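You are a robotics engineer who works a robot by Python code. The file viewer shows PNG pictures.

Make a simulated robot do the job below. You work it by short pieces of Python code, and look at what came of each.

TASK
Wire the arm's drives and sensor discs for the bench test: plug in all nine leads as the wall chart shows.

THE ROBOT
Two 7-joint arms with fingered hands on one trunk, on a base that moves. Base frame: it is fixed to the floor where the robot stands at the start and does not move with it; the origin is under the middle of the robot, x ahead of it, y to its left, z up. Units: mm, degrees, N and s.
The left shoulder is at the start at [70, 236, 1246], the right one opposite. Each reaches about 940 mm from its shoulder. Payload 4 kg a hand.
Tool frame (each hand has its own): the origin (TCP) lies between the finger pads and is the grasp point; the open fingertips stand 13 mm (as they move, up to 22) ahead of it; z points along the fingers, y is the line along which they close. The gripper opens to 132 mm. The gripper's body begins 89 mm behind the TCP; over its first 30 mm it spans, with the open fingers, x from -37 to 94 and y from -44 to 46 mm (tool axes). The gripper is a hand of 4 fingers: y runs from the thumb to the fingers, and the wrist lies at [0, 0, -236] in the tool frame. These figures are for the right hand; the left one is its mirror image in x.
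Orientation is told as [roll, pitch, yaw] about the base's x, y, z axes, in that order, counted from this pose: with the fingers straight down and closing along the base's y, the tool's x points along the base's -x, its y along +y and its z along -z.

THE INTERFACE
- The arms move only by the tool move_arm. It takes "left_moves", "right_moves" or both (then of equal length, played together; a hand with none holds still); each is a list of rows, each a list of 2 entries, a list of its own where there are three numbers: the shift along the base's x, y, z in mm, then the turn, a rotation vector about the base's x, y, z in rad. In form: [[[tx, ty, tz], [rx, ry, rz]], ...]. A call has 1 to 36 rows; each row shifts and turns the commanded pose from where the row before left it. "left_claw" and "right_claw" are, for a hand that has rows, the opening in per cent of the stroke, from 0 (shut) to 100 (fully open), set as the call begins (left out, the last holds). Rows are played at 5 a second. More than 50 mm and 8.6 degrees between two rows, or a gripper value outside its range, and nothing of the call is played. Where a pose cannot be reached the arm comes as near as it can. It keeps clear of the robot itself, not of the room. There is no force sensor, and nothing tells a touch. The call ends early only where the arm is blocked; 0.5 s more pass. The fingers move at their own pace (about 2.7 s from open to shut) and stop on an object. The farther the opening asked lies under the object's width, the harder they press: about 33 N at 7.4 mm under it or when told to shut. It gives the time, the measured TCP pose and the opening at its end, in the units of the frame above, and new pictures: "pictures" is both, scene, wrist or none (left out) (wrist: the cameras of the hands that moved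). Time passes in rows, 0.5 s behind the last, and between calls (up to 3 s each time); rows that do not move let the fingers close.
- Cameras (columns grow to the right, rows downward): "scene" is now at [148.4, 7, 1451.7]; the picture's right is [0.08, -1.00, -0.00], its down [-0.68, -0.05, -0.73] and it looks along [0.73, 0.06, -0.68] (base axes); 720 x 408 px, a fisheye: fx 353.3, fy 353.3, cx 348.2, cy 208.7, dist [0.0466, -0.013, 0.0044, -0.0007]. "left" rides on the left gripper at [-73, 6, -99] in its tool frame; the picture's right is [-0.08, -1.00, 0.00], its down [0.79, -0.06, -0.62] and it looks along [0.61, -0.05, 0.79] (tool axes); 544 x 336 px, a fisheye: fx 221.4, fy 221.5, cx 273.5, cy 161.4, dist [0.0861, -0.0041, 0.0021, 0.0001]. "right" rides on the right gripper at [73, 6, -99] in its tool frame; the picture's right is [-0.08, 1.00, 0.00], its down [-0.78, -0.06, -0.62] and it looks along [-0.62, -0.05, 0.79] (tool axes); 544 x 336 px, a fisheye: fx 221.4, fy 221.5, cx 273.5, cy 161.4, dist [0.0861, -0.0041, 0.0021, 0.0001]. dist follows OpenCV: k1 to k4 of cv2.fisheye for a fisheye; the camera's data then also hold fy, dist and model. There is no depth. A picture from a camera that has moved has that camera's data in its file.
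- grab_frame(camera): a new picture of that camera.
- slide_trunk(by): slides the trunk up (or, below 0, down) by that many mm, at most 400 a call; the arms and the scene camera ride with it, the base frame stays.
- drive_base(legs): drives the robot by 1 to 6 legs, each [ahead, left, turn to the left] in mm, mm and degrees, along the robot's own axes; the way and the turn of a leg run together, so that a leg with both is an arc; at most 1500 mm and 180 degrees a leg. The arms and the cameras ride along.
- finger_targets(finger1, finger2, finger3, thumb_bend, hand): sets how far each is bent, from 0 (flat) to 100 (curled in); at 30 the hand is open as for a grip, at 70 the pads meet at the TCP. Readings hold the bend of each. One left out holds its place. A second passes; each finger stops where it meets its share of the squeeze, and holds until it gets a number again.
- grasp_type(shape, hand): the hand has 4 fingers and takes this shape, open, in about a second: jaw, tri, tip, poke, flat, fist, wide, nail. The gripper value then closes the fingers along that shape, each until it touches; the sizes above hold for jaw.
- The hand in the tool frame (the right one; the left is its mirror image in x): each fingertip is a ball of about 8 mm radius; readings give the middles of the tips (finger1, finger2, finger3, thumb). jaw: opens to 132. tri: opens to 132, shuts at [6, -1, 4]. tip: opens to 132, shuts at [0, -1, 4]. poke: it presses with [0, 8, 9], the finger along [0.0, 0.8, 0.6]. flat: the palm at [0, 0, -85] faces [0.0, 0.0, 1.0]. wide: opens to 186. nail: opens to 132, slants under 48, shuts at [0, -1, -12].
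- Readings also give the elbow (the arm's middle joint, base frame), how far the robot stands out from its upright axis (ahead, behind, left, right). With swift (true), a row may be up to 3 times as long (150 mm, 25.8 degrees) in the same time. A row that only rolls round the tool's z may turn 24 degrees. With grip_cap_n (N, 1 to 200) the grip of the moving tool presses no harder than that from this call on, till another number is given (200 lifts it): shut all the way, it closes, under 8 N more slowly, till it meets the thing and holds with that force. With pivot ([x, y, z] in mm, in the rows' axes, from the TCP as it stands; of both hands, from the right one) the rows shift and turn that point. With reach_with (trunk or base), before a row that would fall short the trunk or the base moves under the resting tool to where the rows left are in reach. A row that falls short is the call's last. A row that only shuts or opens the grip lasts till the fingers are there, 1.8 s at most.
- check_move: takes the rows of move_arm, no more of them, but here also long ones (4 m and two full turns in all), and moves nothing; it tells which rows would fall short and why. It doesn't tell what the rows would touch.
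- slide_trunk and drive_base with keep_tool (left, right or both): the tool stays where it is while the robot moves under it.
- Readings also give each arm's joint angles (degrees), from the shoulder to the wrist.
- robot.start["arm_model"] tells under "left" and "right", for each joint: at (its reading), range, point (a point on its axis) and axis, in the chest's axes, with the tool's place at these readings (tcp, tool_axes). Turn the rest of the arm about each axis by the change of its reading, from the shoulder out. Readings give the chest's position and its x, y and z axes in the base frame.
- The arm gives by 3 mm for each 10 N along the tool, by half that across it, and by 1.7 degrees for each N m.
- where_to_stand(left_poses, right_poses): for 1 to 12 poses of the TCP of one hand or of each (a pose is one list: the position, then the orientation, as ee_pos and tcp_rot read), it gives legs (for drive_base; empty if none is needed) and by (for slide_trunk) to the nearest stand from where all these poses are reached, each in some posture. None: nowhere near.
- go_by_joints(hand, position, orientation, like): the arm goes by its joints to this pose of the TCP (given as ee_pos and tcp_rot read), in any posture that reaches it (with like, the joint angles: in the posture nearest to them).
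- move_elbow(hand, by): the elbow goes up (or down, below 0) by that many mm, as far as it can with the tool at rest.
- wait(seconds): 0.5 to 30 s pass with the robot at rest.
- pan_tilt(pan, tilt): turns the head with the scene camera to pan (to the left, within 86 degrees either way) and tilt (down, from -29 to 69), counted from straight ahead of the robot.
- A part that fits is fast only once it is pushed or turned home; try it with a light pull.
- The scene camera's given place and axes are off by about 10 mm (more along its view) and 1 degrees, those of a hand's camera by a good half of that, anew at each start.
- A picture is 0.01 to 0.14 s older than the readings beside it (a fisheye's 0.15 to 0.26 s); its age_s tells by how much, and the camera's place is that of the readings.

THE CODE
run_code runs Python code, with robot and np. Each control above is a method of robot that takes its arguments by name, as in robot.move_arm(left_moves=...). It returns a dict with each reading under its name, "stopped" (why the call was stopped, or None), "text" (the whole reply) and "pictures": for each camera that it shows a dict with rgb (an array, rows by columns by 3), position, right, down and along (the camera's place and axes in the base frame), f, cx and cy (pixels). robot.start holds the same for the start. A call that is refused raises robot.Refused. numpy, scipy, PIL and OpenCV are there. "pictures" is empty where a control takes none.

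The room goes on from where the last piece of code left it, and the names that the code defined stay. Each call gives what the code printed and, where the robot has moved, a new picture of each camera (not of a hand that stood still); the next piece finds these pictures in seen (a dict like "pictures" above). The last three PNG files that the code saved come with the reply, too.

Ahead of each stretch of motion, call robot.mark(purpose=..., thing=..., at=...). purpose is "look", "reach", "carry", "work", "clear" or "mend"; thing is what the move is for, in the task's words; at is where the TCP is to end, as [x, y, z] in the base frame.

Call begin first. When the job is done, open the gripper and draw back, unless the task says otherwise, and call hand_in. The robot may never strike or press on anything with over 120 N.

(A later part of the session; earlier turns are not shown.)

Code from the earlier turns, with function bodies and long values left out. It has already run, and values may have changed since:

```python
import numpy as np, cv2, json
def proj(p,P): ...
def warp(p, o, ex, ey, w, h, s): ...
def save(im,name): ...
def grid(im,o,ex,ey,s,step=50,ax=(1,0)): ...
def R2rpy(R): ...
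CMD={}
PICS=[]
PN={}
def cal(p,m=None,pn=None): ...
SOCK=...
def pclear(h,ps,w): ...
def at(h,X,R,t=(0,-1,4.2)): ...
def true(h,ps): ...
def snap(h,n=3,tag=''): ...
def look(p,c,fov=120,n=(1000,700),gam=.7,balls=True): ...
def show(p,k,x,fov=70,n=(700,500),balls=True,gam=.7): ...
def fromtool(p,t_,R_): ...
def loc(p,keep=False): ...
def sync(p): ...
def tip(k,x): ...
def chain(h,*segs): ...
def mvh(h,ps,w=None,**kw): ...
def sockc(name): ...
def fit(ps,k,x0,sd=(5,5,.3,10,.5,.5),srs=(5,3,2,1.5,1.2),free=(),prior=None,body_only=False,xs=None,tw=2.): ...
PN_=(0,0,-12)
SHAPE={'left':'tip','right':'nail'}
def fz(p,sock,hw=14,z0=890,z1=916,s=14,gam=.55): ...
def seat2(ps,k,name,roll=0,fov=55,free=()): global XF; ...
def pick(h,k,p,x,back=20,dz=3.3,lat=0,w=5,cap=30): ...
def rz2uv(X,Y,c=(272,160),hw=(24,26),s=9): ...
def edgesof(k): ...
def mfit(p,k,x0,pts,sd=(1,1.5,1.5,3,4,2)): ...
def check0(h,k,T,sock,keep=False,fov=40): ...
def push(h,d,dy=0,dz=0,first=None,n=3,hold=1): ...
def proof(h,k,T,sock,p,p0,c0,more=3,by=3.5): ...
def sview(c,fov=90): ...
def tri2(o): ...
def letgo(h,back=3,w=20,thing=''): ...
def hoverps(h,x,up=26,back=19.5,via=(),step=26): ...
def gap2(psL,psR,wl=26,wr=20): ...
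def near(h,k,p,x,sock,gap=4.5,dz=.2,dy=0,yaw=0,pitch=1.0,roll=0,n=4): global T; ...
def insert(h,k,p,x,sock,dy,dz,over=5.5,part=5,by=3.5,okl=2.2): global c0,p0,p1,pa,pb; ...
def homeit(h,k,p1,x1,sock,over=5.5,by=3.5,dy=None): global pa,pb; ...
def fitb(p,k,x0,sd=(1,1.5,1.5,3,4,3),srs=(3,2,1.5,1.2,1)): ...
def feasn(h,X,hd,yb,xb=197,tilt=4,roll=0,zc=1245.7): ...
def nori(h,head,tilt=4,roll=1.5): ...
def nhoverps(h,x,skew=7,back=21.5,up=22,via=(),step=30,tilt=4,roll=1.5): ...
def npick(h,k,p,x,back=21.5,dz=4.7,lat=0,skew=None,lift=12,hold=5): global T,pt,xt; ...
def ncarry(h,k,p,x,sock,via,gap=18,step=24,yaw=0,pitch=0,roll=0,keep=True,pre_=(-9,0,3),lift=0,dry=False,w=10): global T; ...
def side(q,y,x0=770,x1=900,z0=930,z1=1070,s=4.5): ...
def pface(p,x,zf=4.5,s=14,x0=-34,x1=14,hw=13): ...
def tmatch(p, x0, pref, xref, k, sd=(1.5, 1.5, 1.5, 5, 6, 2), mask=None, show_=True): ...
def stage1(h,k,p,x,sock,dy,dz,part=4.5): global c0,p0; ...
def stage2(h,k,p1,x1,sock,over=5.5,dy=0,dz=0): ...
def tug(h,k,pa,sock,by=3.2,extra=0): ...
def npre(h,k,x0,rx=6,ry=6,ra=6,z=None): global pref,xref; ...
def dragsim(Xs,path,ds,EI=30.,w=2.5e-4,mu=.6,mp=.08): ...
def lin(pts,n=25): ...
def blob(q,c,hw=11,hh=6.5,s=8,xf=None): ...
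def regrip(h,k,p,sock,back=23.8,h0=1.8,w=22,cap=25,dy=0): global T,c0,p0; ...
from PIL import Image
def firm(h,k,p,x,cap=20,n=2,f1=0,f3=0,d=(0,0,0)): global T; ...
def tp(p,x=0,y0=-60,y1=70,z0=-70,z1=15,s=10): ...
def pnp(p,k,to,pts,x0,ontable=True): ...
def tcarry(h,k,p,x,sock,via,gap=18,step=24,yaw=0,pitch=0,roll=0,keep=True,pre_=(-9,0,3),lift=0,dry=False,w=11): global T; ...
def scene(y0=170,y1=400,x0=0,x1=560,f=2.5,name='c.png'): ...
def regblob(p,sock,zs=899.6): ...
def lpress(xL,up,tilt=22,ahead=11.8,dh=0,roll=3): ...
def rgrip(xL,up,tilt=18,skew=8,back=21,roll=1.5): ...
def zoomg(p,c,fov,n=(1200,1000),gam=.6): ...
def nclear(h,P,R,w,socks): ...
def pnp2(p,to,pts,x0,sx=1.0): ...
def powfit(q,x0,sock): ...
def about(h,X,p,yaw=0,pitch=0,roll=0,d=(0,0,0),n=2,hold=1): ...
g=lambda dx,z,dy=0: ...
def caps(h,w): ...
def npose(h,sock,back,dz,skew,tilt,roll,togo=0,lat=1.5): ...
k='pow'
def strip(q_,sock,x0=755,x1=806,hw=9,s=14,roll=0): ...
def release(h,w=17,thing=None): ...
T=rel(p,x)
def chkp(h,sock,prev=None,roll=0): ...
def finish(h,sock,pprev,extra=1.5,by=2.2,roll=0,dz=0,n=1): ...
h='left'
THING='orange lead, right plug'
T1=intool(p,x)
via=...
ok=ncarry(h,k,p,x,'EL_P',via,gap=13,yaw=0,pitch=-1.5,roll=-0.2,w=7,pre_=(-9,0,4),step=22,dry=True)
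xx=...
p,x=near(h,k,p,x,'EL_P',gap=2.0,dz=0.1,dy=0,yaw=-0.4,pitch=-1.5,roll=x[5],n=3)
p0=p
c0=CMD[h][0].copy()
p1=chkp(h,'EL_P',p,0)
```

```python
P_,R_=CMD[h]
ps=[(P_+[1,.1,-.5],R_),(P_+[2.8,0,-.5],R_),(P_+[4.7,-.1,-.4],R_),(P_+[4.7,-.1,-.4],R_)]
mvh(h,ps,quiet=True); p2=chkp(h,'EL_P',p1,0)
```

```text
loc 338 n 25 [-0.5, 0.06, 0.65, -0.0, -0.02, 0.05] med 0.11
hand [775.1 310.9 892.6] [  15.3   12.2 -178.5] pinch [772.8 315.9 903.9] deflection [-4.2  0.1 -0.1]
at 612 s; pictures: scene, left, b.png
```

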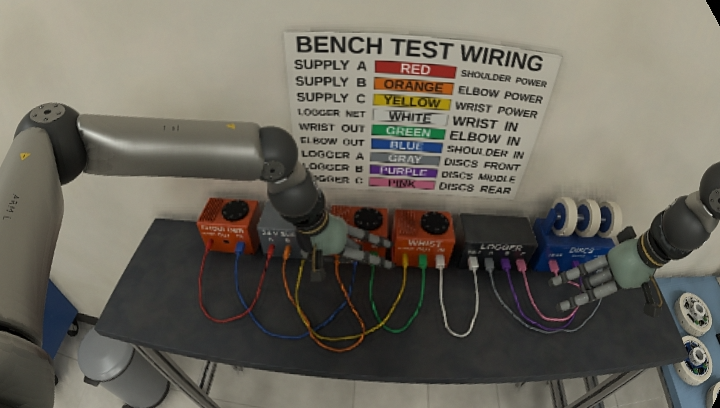

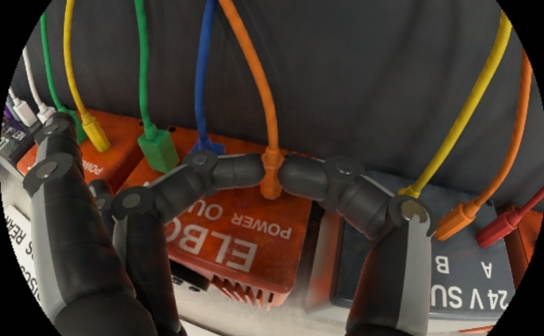

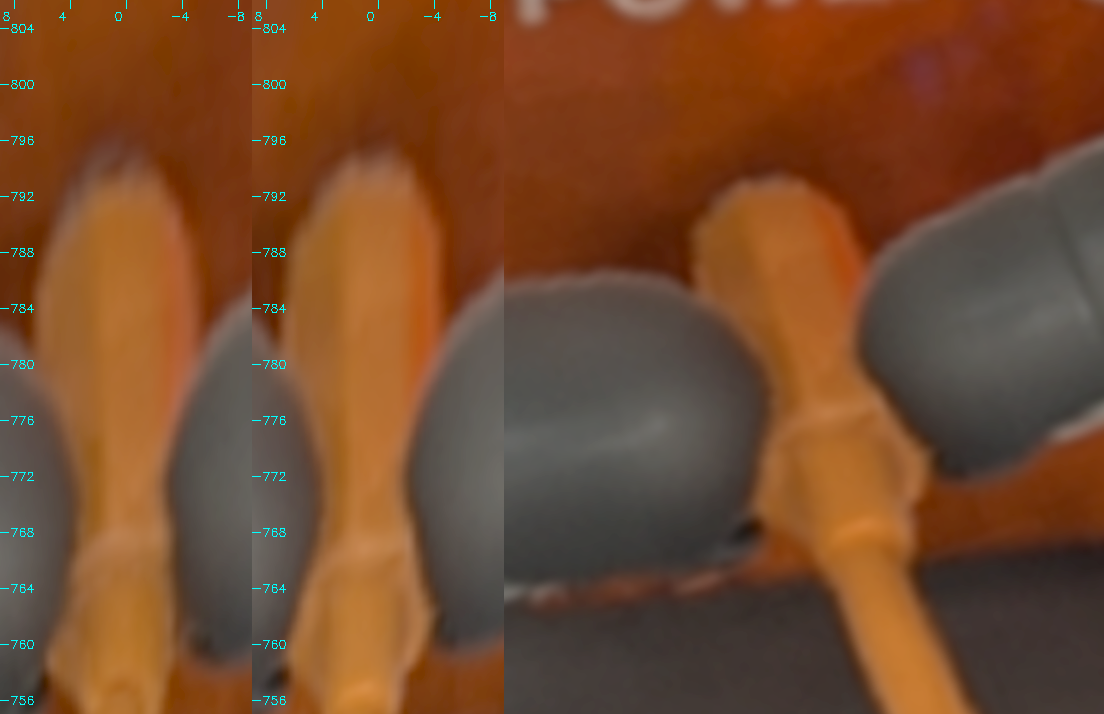

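```python
P_,R_=CMD[h]
ps=[(P_+[1.2,-.3,.8],R_),(P_+[3.3,-.4,1.0],R_),(P_+[5.4,-.5,1.2],R_),(P_+[5.4,-.5,1.2],R_)]
mvh(h,ps,quiet=True); p3=chkp(h,'EL_P',p2,0)
```

```text
loc 339 n 23 [0.39, -0.96, -0.06, 0.02, 0.01, -0.14] med 0.13
hand [778.8 310.8 892.5] [  15.    12.4 -179.2] pinch [776.8 316.3 903.3] deflection [-5.8  0.6 -1.4]
at 613 s; pictures: scene, left, b.png
```

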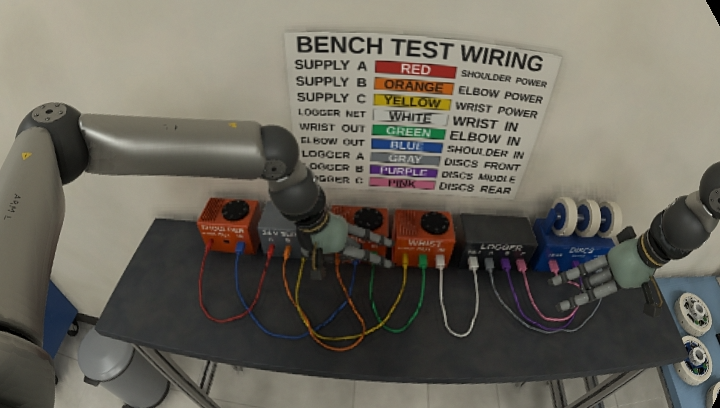

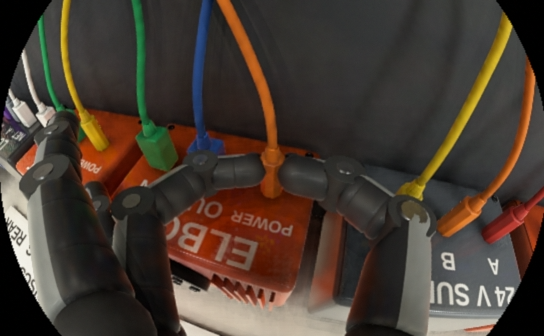

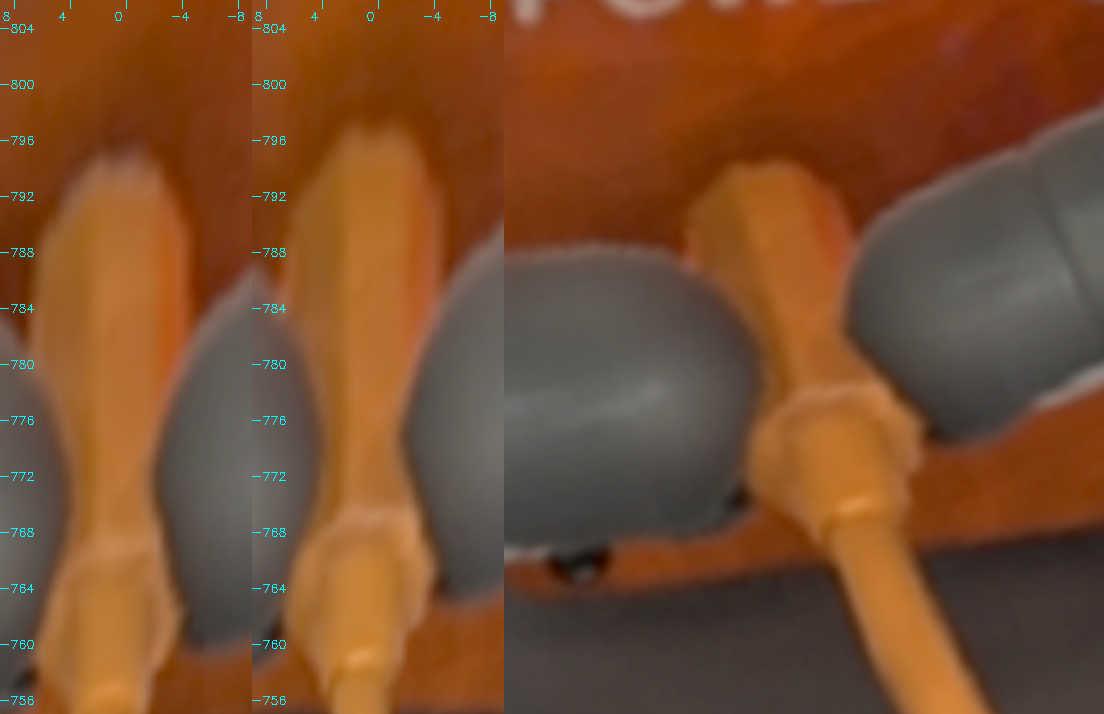

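```python
P_,R_=CMD[h]
ps=[(P_+[.6,-.4,.9],R_),(P_+[1.8,-.5,1.2],R_),(P_+[2.8,-.5,1.3],R_),(P_+[2.8,-.5,1.3],R_)]
mvh(h,ps,quiet=True); p4=chkp(h,'EL_P',p3,0)
```

```text
loc 340 n 22 [0.04, 0.55, 0.14, -0.03, -0.05, -0.06] med 0.1
hand [780.4 311.1 892.9] [  14.8   12.5 -179.9] pinch [778.4 316.6 903.7] deflection [-7.1  1.3 -2.3]
at 614 s; pictures: scene, b.png
```

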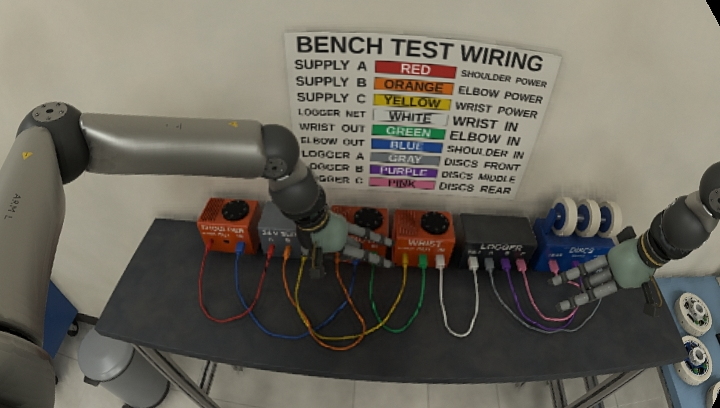

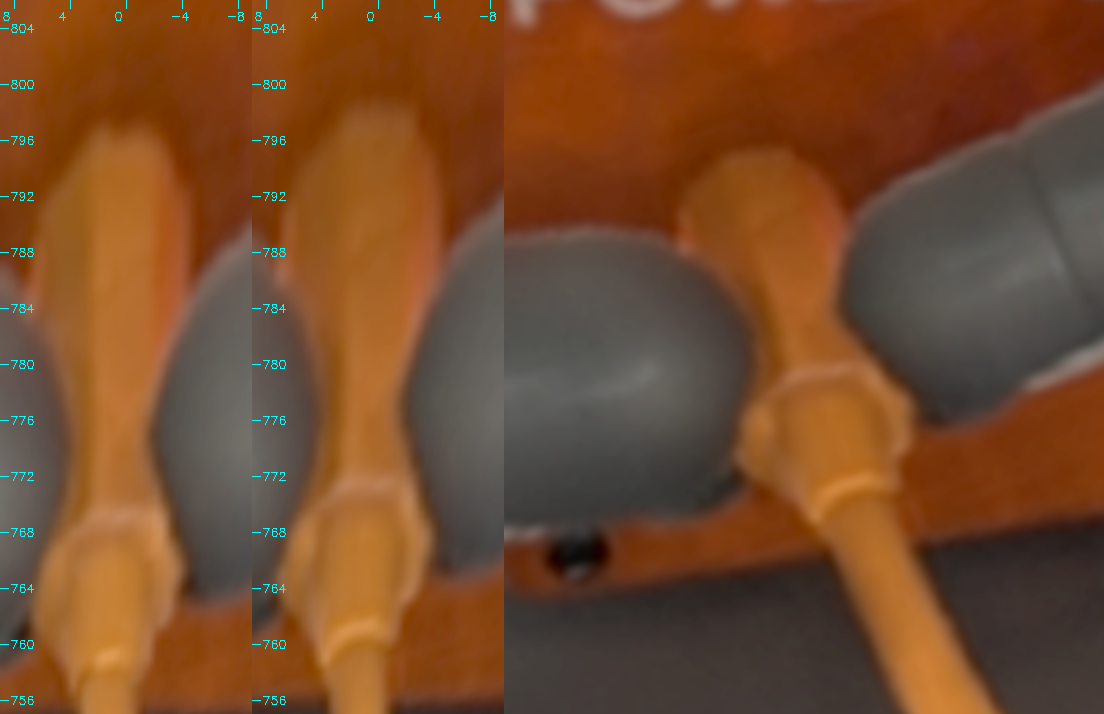

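```python
pa,pb=finish(h,'EL_P',p4,extra=1.0,roll=0,dz=.3,by=2.5)
```

```text
loc 341 n 22 [-0.04, 0.43, -0.11, -0.04, -0.0, -0.03] med 0.09
hand [780.4 311.  893. ] [  14.8   12.4 -180. ] pinch [778.4 316.5 903.9] deflection [-8.1  1.3 -2.4]
loc 342 n 22 [-0.77, 0.92, -0.32, -0.04, -0.11, 0.06] med 0.12
hand [780.2 311.  892.8] [  14.9   13.  -179.4] pinch [778.  316.5 903.6] deflection [ 2.3  0.5 -1.2]
pull: hand moved [-0.2 -0.  -0.2]
at 616 s; pictures: scene, b.png, c.png
```

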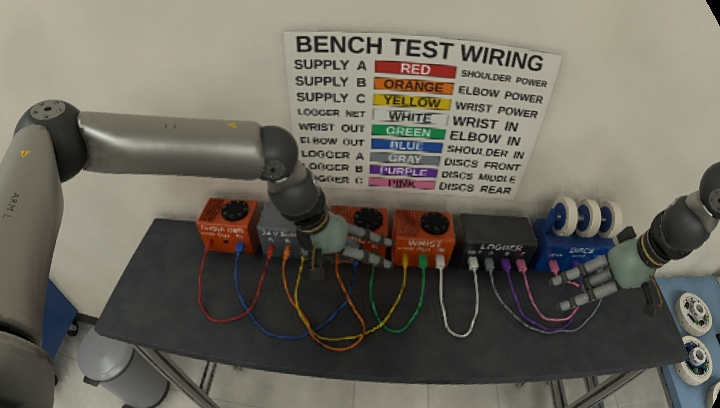

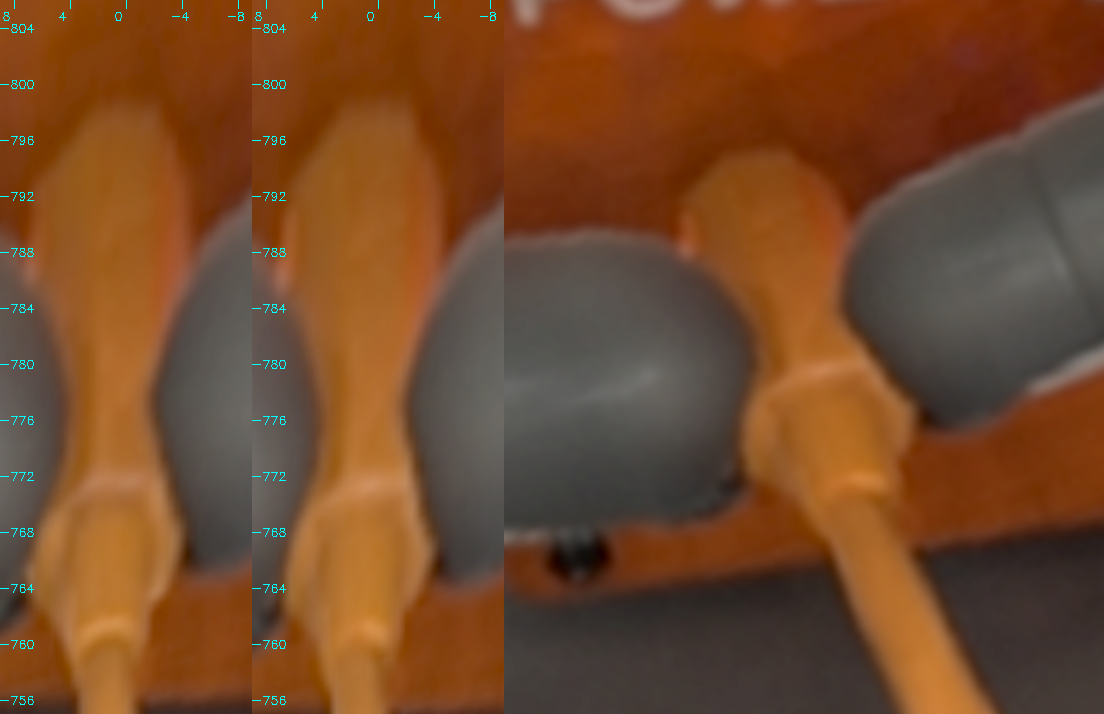

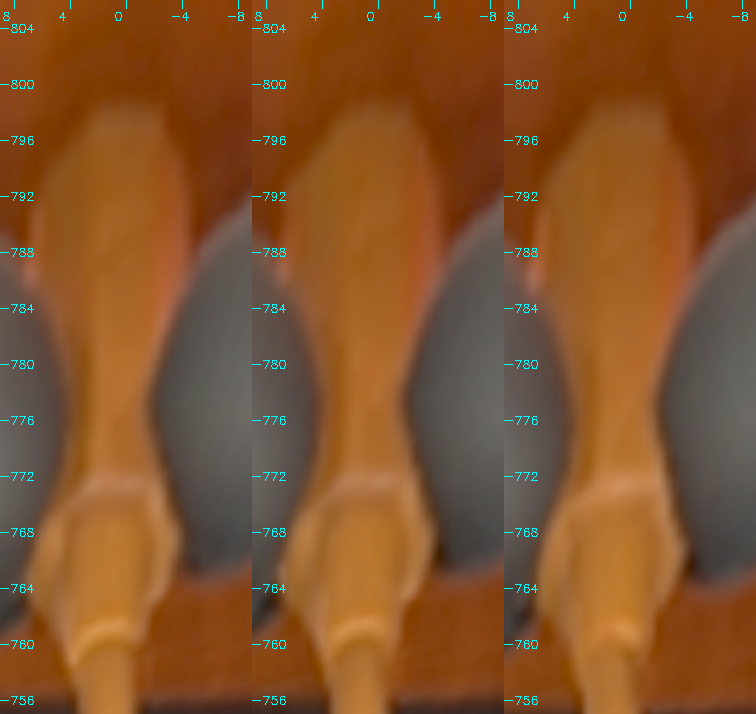

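```python
P_,R_=CMD[h]; robot.mark(purpose='clear',thing=THING,at=[670,400,990])
r=mvh(h,[(P_+[0,0,.3],R_),(P_+[0,0,1.2],R_)],w=17,quiet=True); print(r[h+'_grip_width'],r[h+'_bend'])
P_,R_=CMD[h]
ps=chain(h,([(P_+[-7,3,16],R_)],9),([at(h,(740,335,955),nori(h,-3,13,10),PN_),at(h,(680,400,1000),nori(h,-4,14,2),PN_)],30)); ps+=[ps[-1]]
pclear(h,true(h,ps),17); mvh(h,ps,w=24)
pl=snap('left',n=5); loc(pl); sync(pl)
ps_=snap('scene',n=6); Image.fromarray(np.clip(ps_['rgb'][170:400,150:650],0,255).astype(np.uint8)).resize((1900,874),Image.LANCZOS).save('a.png')
save(look(pl,np.array([790,380,900.]),110,(1800,800),balls=False)[0],'b.png')
```

```text
16.9 [1.0, 71.0, 1.0, 55.0]
clear (box,table) {'thumb': (15.4, 39.1), 'finger': (17.8, 50.1), 'rear': (43.1, 68.0), 'front': (-1.5, 78.2), 'cam': (110.8, 104.9), 'palm': (31.0, 118.5)}
t 619.5 stopped None base [205.0, 252.8, -0.5] chest [204.8, 250.7, 1245.5]
left [682.9, 398.2, 988.6] [2.1, 14.0, 176.9] w 24.0 q [116.8, 38.7, -112.4, 126.7, -69.7, -0.3, 83.2]
 err left [-0.7 -0.5 -0.1] [-0.  -0.   0.4] None
loc 343 n 12 [-0.08, 0.58, 0.03, -0.07, -0.01, -0.0] med 0.08
at 620 s; pictures: scene, left, a.png, b.png
```

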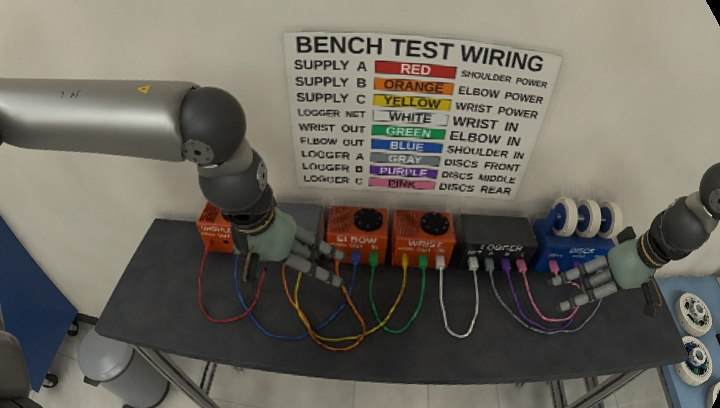

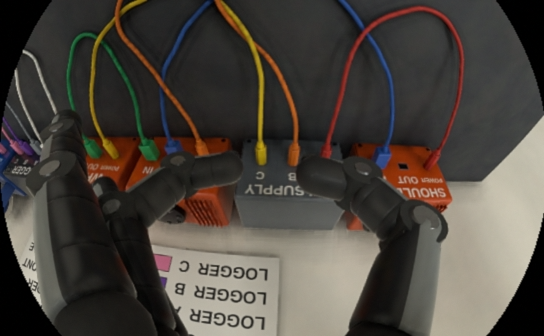

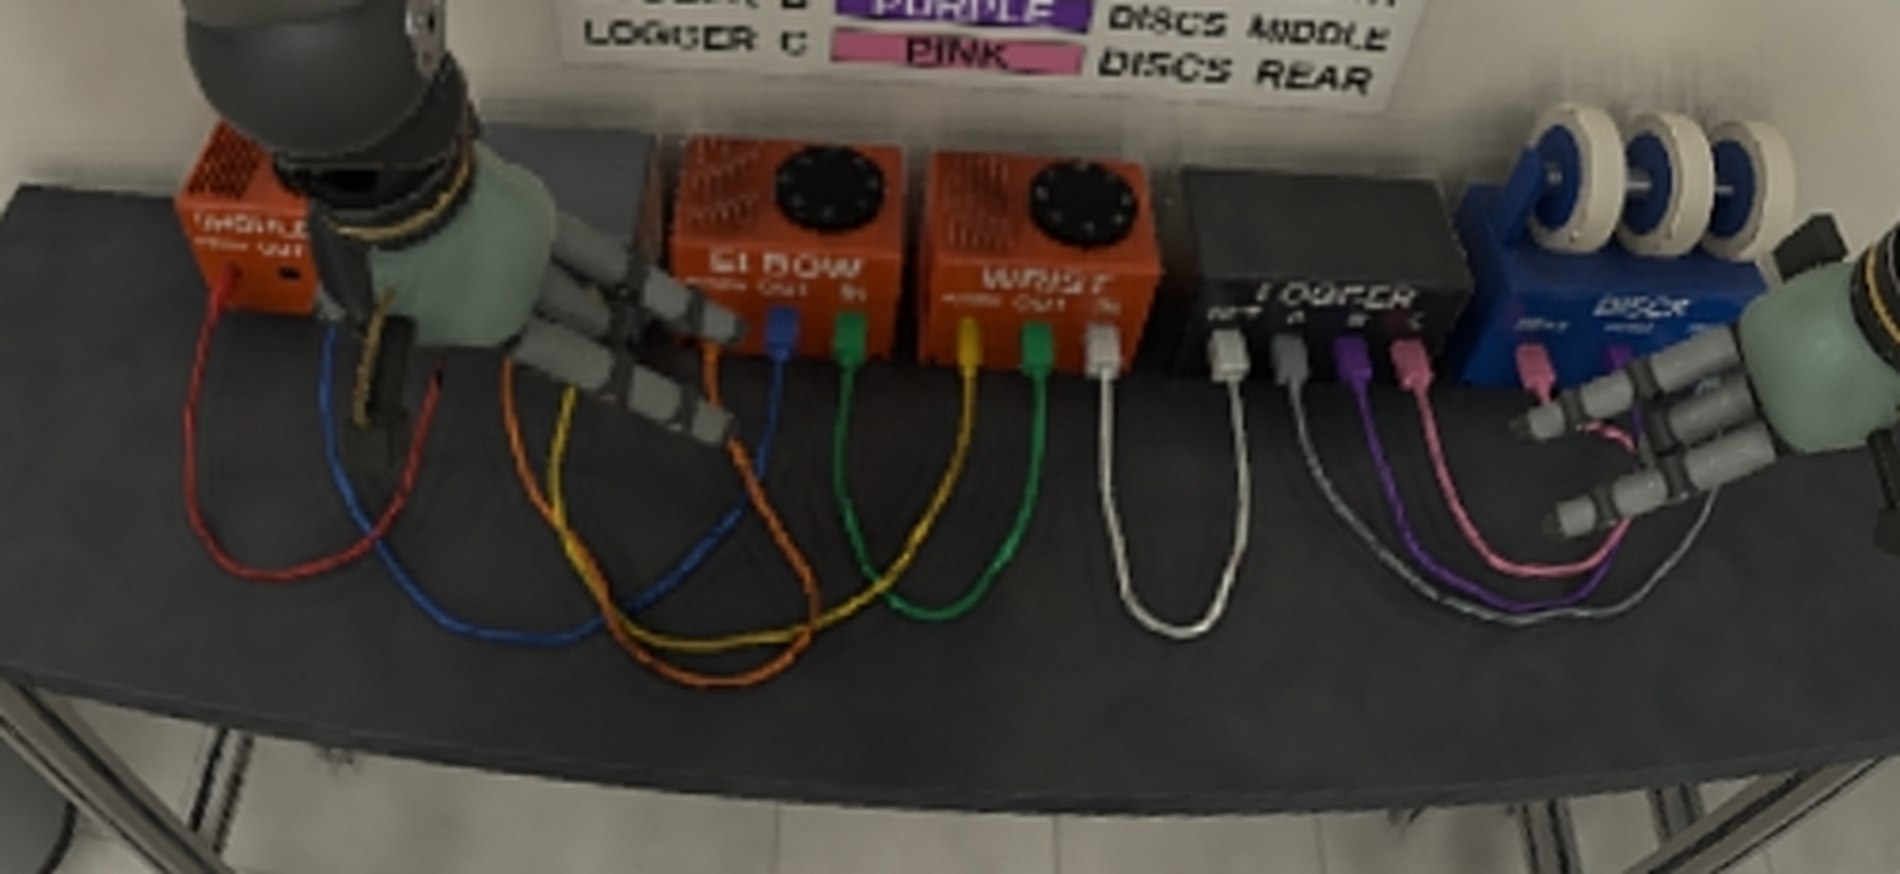

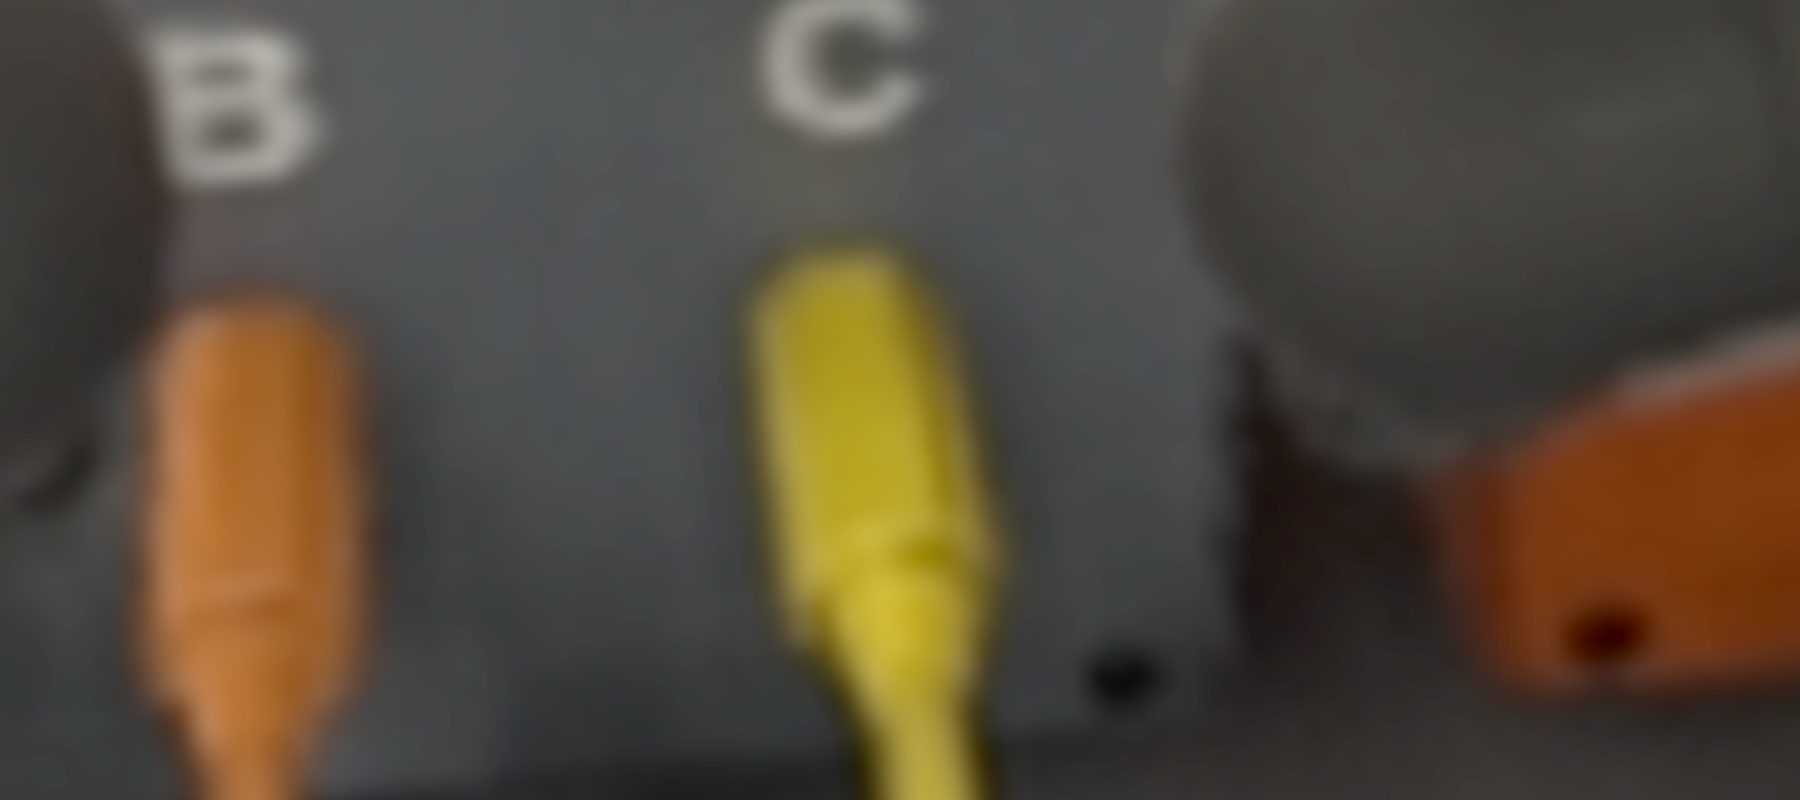

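```python
KIND={'SH_P':'pow','SH_I':'net','SU_A':'pow','SU_B':'pow','SU_C':'pow','EL_P':'pow','EL_O':'net','EL_I':'net','WR_P':'pow','WR_O':'net','WR_I':'net','LO_N':'net','LO_A':'usb','LO_B':'usb','LO_C':'usb','DI_R':'usb','DI_M':'usb','DI_F':'usb'}
AFTER={'SH_P':111,'SH_I':66,'SU_A':278,'SU_B':317,'SU_C':328,'EL_P':343,'EL_O':288,'WR_P':301}
def occl(q_,sock):
    hh=q_['hand']; t=q_['tips']; w=t[1][1]-t[3][1]-17.7; sv=SHAPE[hh]; SHAPE[hh]='nail' if t[1][2]<-4 else 'tip'
    c=caps(hh,w); SHAPE[hh]=sv; c=np.concatenate([c[a] for a in('thumb','finger','rear','front')]); X=q_['P']+c[:,:3]@q_['R'].T; C=cal(q_)['position']; m=1e9
    for dx in(0,-13,-26):
        S_=sockc(sock)+[dx,0,0]; d=S_-C; L=np.linalg.norm(d); d/=L; s=np.clip((X-C)@d,1,L); m=min(m,((np.linalg.norm(X-C-s[:,None]*d,axis=1)-c[:,3]-1.5)*L/s).min())
    return m
VIEWS={}
for s_ in KIND:
    o=[]
    for q_ in PICS[max(AFTER.get(s_,0),226):]:
        if q_['hand']=='scene' or q_['id'] not in PN or 'tips' not in q_: continue
        q=cal(q_); uv=proj(q,np.array([sockc(s_),sockc(s_)+[-26,0,0]])); D=np.linalg.norm(q['position']-sockc(s_))
        if (uv[:,0]<35).any() or (uv[:,0]>510).any() or (uv[:,1]<8).any() or (uv[:,1]>328).any() or D>290: continue
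        if (sockc(s_)-q['position'])@q['along']<0.35*D: continue
        oc=occl(q_,s_)
        if oc>7: o.append((q_['id'],int(D)))
    VIEWS[s_]=o; print(s_,o)
```

```text
SH_P [(249, 195), (250, 184), (251, 182), (252, 178), (253, 179), (254, 180), (255, 183), (256, 186), (257, 186), (258, 186), (259, 188), (260, 193), (267, 195), (268, 192), (269, 189), (270, 187), (271, 187), (272, 189), (273, 187), (274, 186), (275, 183), (276, 182), (277, 184)]
SH_I [(308, 198), (310, 191), (311, 191), (312, 190), (313, 189), (314, 187), (315, 187), (316, 187)]
SU_A [(283, 237), (284, 231), (285, 227), (286, 222), (287, 222), (317, 252), (318, 255), (319, 257), (320, 258), (321, 261), (325, 167), (326, 167), (327, 167), (335, 188), (336, 183), (337, 179)]
SU_B [(339, 151), (340, 149), (341, 149), (342, 150)]
SU_C [(343, 260)]
EL_P []
EL_O [(308, 201), (310, 193), (311, 194), (312, 191), (313, 189), (314, 186), (315, 185), (316, 186), (324, 170), (325, 167), (326, 166), (327, 167)]
EL_I [(243, 204), (261, 263), (262, 263), (263, 252), (264, 254), (265, 254), (266, 260), (308, 225), (322, 201), (323, 195), (324, 191), (325, 189), (326, 188), (327, 188)]
WR_P []
WR_O [(244, 258), (245, 252), (246, 249), (247, 252), (248, 258), (279, 191), (280, 166), (281, 161), (282, 246)]
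WR_I [(226, 280), (228, 274), (230, 271), (231, 271), (232, 270), (233, 269), (234, 269), (242, 245), (244, 287), (245, 283), (246, 280), (247, 283), (248, 289), (280, 189)]
LO_N [(226, 240), (228, 233), (230, 231), (231, 233), (232, 232), (233, 229), (234, 229), (235, 242), (238, 180), (239, 175), (240, 169), (241, 169), (242, 212), (279, 264)]
LO_A [(235, 227), (242, 203)]
LO_B [(227, 271), (242, 200), (289, 251)]
LO_C [(242, 203), (290, 227), (291, 223), (292, 226), (293, 229)]
DI_R [(236, 212), (237, 204), (238, 202), (239, 198), (240, 192), (241, 193), (242, 233), (331, 275)]
DI_M [(236, 249), (237, 243), (238, 242), (239, 238), (240, 233), (241, 234), (242, 269)]
DI_F []
at 620 s; pictures: none, as the robot has not moved
```

```python
SEL={'SH_I':(308,316),'EL_O':(316,327),'EL_I':(243,327),'WR_O':(279,280,281),'WR_I':(242,280),'LO_N':(238,241,279),'LO_A':(235,242),'LO_B':(242,289),'LO_C':(242,291),'DI_R':(236,241,331),'DI_M':(236,241)}
ims=[]
for s_,ids in SEL.items():
    im=seat2([PICS[i] for i in ids],KIND[s_],s_,fov=44); ims.append(cv2.resize(np.vstack([im[:450,450:],im[450:900,450:]]),(310,620)))
    cv2.putText(ims[-1],s_,(5,20),0,.7,(0,255,255),2)
ims.append(np.zeros_like(ims[0]))
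save(np.vstack([np.hstack(ims[:6]),np.hstack(ims[6:])]),'a.png')
```

```text
fit net [796.5, 522.7, 900.2, 1.9, 2.7, -0.3] sd [0.3, 0.2, 0.2, 0.9, 0.5, 0.7] inl 0.87
SH_I front of body off socket [-0.9  0.1  0.3]
fit net [797.6, 278.5, 900.0, 1.3, 2.5, -1.4] sd [0.2, 0.2, 0.2, 0.6, 0.5, 0.6] inl 0.90
EL_O front of body off socket [-0.4  0.1  0.1]
fit net [796.1, 243.0, 900.3, -2.7, 1.3, -1.5] sd [0.2, 0.2, 0.2, 0.7, 0.6, 0.7] inl 0.79
EL_I front of body off socket [-2.   0.5  0.4]
fit net [797.6, 143.5, 900.0, -0.3, 1.8, -1.1] sd [0.2, 0.2, 0.1, 0.5, 0.3, 0.4] inl 0.85
WR_O front of body off socket [-0.7  0.2  0.1]
fit net [797.7, 107.5, 900.2, 0.9, 1.4, -2.5] sd [0.2, 0.2, 0.1, 0.9, 0.5, 0.7] inl 0.75
WR_I front of body off socket [-0.6  0.   0.3]
fit net [797.7, 37.5, 900.3, -0.3, 2.3, 1.3] sd [0.3, 0.1, 0.1, 0.4, 0.3, 0.6] inl 0.87
LO_N front of body off socket [-0.9  0.1  0.4]
fit usb [798.0, 1.7, 899.7, -0.7, 2.5, 0.5] sd [0.4, 0.2, 0.2, 0.6, 0.6, 0.9] inl 0.87
LO_A front of body off socket [-0.6  0.1 -0.2]
fit usb [798.3, -34.3, 900.0, -1.0, -2.4, -1.5] sd [0.3, 0.2, 0.2, 0.6, 0.6, 1.0] inl 0.88
LO_B front of body off socket [-0.4  0.1  0.1]
fit usb [797.7, -70.2, 899.9, 0.4, 0.7, -0.2] sd [0.3, 0.2, 0.1, 0.6, 0.5, 0.7] inl 0.71
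LO_C front of body off socket [-1.  0. -0.]
fit usb [799.4, -150.7, 899.2, -3.0, 1.4, -0.1] sd [0.3, 0.2, 0.1, 0.6, 0.4, 0.6] inl 0.86
DI_R front of body off socket [-1.3  0.2 -0.7]
fit usb [800.3, -211.7, 899.0, -3.1, 2.6, 3.2] sd [0.5, 0.3, 0.2, 2.5, 0.8, 1.3] inl 0.69
DI_M front of body off socket [-0.3  0.2 -0.9]
at 620 s; pictures: a.png
```

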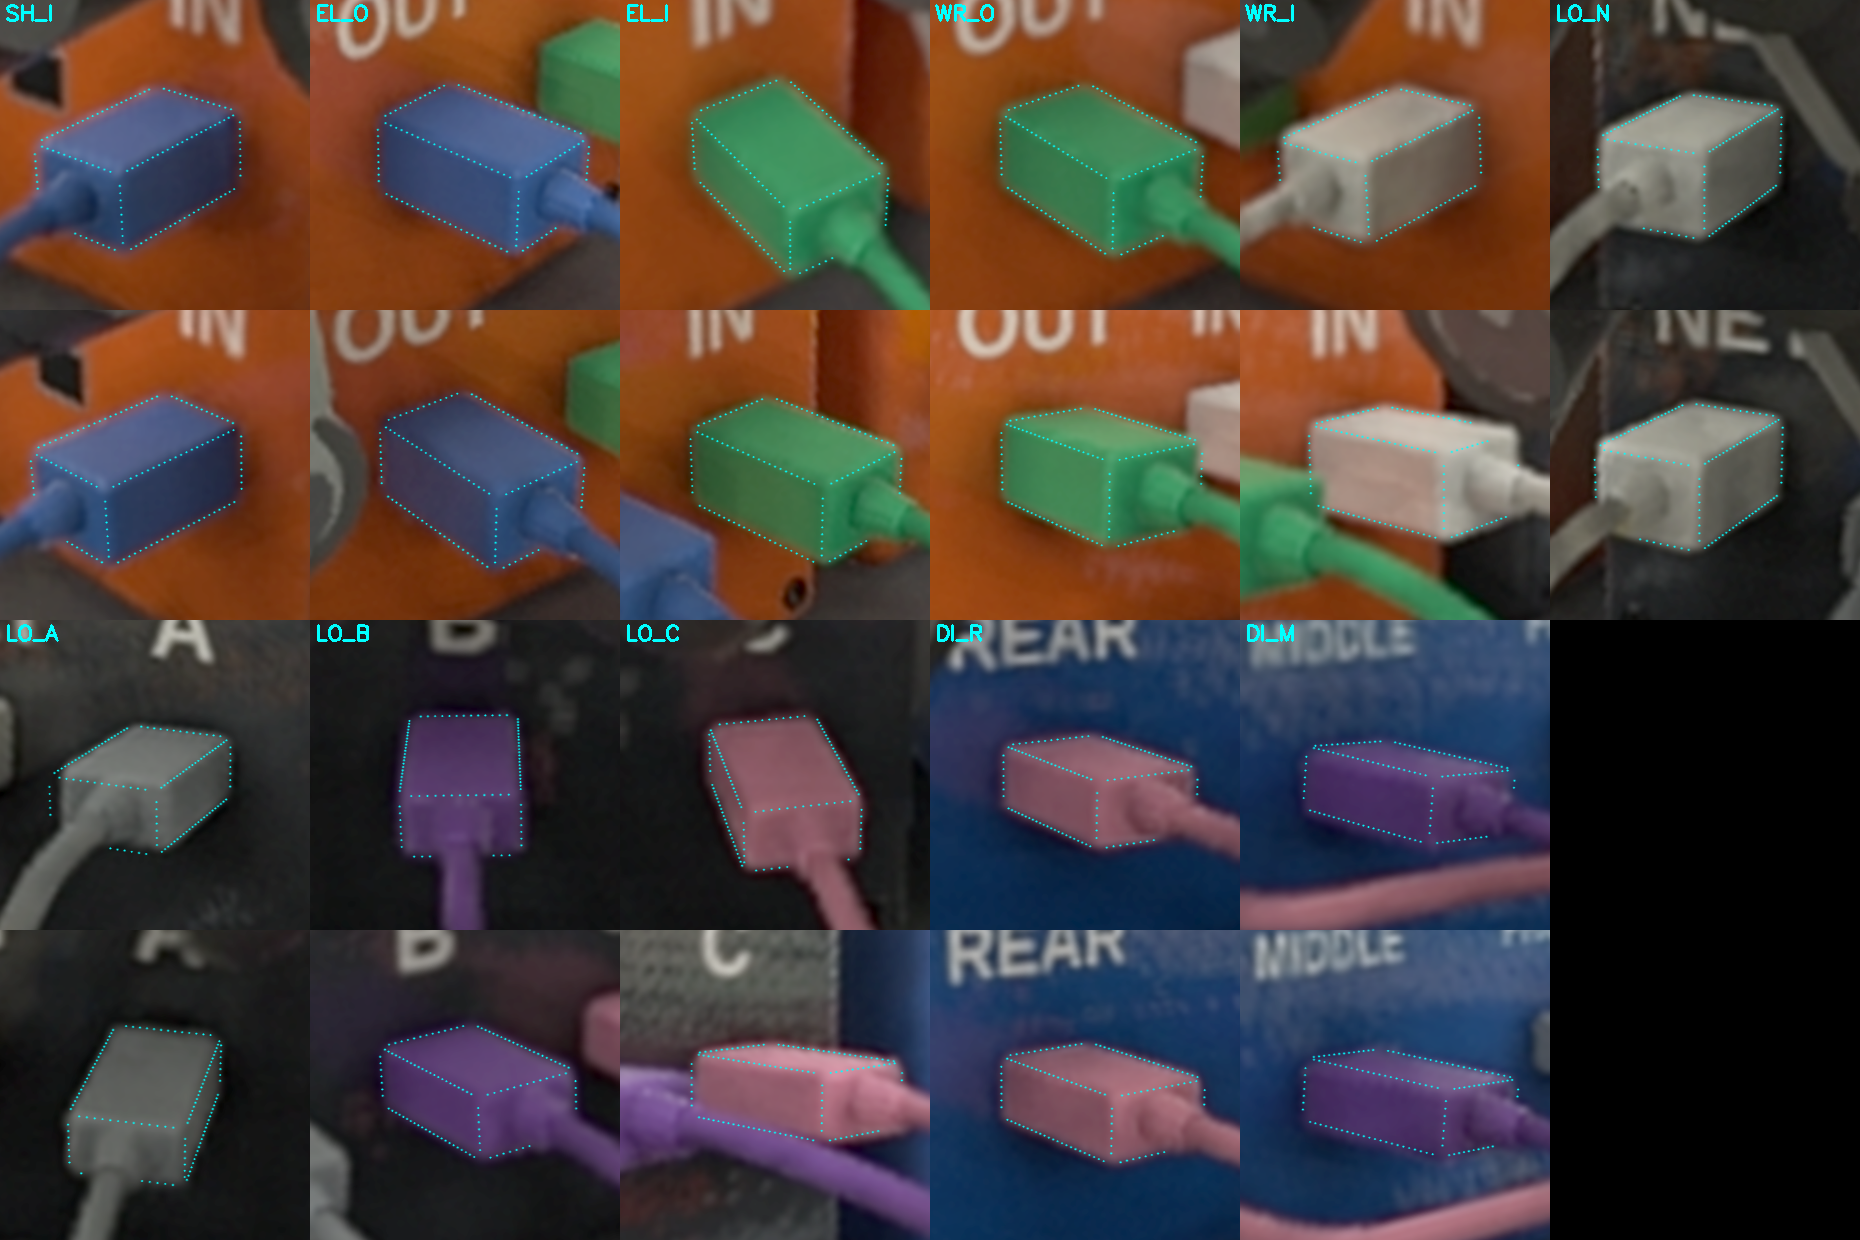

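```python
import io,contextlib
def depth(ids,s_,**kw):
    with contextlib.redirect_stdout(io.StringIO()) as f: im=seat2([PICS[i] for i in ids],KIND[s_],s_,fov=44,**kw)
    print(ids,s_,' | '.join(f.getvalue().strip().split('\n'))); return im
for ids in ((243,),(263,),(266,),(308,),(324,),(327,),(337,),(342,),(343,),(308,324,327,342,343)):
    depth(ids,'EL_I')
for ids in ((308,),(324,),(327,)): depth(ids,'EL_O')
for ids in ((279,),(281,),(343,)): depth(ids,'WR_O')
for q_ in PICS[:80]:
    if q_['hand']!='scene' and 'P' in q_ and q_['P'][0]>735 and 200<q_['P'][1]<290: print(q_['id'],q_['hand'],np.round(q_['P'],1),R2rpy(q_['R']),q_['id'] in PN)
```

```text
(243,) EL_I fit net [797.2, 242.7, 899.8, -1.5, 3.5, -1.4] sd [0.4, 0.2, 0.2, 0.9, 0.9, 1.2] inl 0.96 | EL_I front of body off socket [-0.9  0.2 -0.1]
(263,) EL_I fit net [797.0, 242.5, 899.9, -3.0, 1.3, -2.5] sd [0.5, 0.3, 0.2, 1.9, 0.7, 0.9] inl 0.89 | EL_I front of body off socket [-1.1  0.  -0. ]
(266,) EL_I fit net [797.2, 242.5, 899.9, -0.8, 2.1, -1.7] sd [0.4, 0.3, 0.2, 2.5, 0.9, 1.0] inl 0.89 | EL_I front of body off socket [-0.9  0.  -0. ]
(308,) EL_I fit net [796.8, 242.5, 900.0, 0.5, 2.4, -1.5] sd [0.4, 0.3, 0.2, 1.5, 0.7, 0.8] inl 0.92 | EL_I front of body off socket [-1.3 -0.   0.1]
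(324,) EL_I fit net [796.9, 242.6, 899.9, 1.3, 2.4, -1.3] sd [0.3, 0.3, 0.2, 1.1, 0.7, 0.8] inl 0.90 | EL_I front of body off socket [-1.2  0.1 -0. ]
(327,) EL_I fit net [797.0, 242.5, 899.9, 0.9, 2.4, -2.0] sd [0.3, 0.2, 0.2, 1.1, 0.7, 0.7] inl 0.89 | EL_I front of body off socket [-1.1  0.  -0. ]
(337,) EL_I fit net [797.1, 242.6, 899.9, 0.8, 1.7, -1.7] sd [0.4, 0.2, 0.2, 1.1, 0.8, 1.1] inl 0.82 | EL_I front of body off socket [-1.   0.1  0. ]
(342,) EL_I fit net [797.4, 242.6, 899.9, 1.6, 2.4, -1.0] sd [0.3, 0.2, 0.2, 1.0, 0.7, 1.0] inl 0.79 | EL_I front of body off socket [-0.7  0.1  0. ]
(343,) EL_I fit net [796.2, 242.4, 900.0, 0.8, 0.9, -0.7] sd [0.6, 0.3, 0.3, 1.6, 1.4, 1.4] inl 0.90 | EL_I front of body off socket [-1.9 -0.1  0.1]
(308, 324, 327, 342, 343) EL_I fit net [797.2, 242.5, 899.9, 2.1, 3.0, -1.8] sd [0.2, 0.2, 0.1, 0.6, 0.3, 0.4] inl 0.86 | EL_I front of body off socket [-0.9  0.   0. ]
(308,) EL_O fit net [797.6, 278.4, 899.9, 0.7, 2.0, -1.6] sd [0.4, 0.3, 0.2, 1.2, 0.7, 0.8] inl 0.89 | EL_O front of body off socket [-0.4  0.1  0. ]
(324,) EL_O fit net [797.6, 278.4, 899.9, 0.0, 1.8, -1.0] sd [0.4, 0.2, 0.2, 1.0, 0.8, 1.1] inl 0.80 | EL_O front of body off socket [-0.4  0.1  0. ]
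(327,) EL_O fit net [797.8, 278.5, 899.9, 1.5, 2.6, -0.9] sd [0.4, 0.2, 0.2, 0.8, 0.7, 1.0] inl 0.82 | EL_O front of body off socket [-0.2  0.1  0. ]
(279,) WR_O fit net [798.0, 143.4, 899.8, 0.4, 2.1, -0.8] sd [0.4, 0.2, 0.2, 1.0, 0.7, 1.0] inl 0.92 | WR_O front of body off socket [-0.4  0.1 -0.1]
(281,) WR_O fit net [797.5, 143.3, 900.0, -2.3, 1.7, -1.2] sd [0.5, 0.3, 0.1, 0.8, 0.4, 0.6] inl 0.84 | WR_O front of body off socket [-0.8 -0.   0.1]
(343,) WR_O fit net [796.7, 143.3, 899.9, -0.2, 0.7, -0.3] sd [0.6, 0.3, 0.3, 2.2, 1.5, 1.7] inl 0.94 | WR_O front of body off socket [-1.7 -0.   0. ]
12 left [760.9 261.2 875.8] [  0.2  32.  133.4] True
13 left [737.5 270.7 875.4] [ -0.7  32.2 117.7] False
15 left [737.3 281.2 875.6] [ 0.1 32.4 89.2] False
16 left [738.  281.3 874.5] [-0.2 32.4 88.6] False
17 left [740.7 284.  875.9] [ 0.2 32.2 89.2] False
39 right [739.4 239.7 909.9] [  1.4 -33.    0.6] True
40 right [760.5 238.5 908.1] [  1.4 -33.1   0.6] True
41 right [766.9 240.2 908.9] [  1.4 -33.    0.7] True
42 right [770.6 239.9 909.4] [  1.4 -33.    0.7] True
43 right [778.4 240.1 909.5] [  1.9 -33.    0.5] True
44 right [778. 240. 910.] [  2.  -33.2   0.5] True
45 right [777.5 239.8 910. ] [  1.9 -33.3   0.4] True
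66 right [769.9 243.7 928.3] [  0.1 -33.   -0.3] True
67 right [771.7 241.6 904.3] [  0.1 -33.    0.2] True
68 right [772.2 241.8 903.3] [  0.1 -33.    0.2] True
69 right [774.9 242.3 902.8] [  0.  -32.6   0.3] True
70 right [774.7 242.5 903.2] [  0.  -33.    0.1] True
at 620 s; pictures: none, as the robot has not moved
```

```python
def stripn(q_,sock,top=5.8,x0=762,x1=806,hw=11,s=12):
    Sc=sockc(sock); o=np.array([Sc[0]+8,Sc[1]+hw,Sc[2]+top]); im=warp(cal(q_),o,(0,-1,0),(-1,0,0),2*hw,44,s); im=np.clip(255*(im/255.)**.6,0,255).astype(np.uint8)
    im=grid(im,(8,hw,0),(0,-1,0),(-1,0,0),s,4); im=np.ascontiguousarray(im)
    for v in(0,-25): cv2.line(im,(0,int((8-v)*s)),(im.shape[1],int((8-v)*s)),(255,255,0),1)
    cv2.putText(im,str(q_['id']),(100,520),0,.6,(255,255,255),2); return im
A_=[(42,'EL_I'),(43,'EL_I'),(44,'EL_I'),(45,'EL_I'),(66,'EL_I'),(68,'EL_I'),(69,'EL_I')]
B_=[(70,'EL_I'),(327,'EL_I'),(342,'EL_I'),(286,'EL_O'),(287,'EL_O'),(327,'EL_O'),(316,'EL_O')]
save(np.vstack([np.hstack([stripn(PICS[i],s_) for i,s_ in L__]) for L__ in (A_,B_)]),'a.png')
```

```text
at 620 s; pictures: a.png
```

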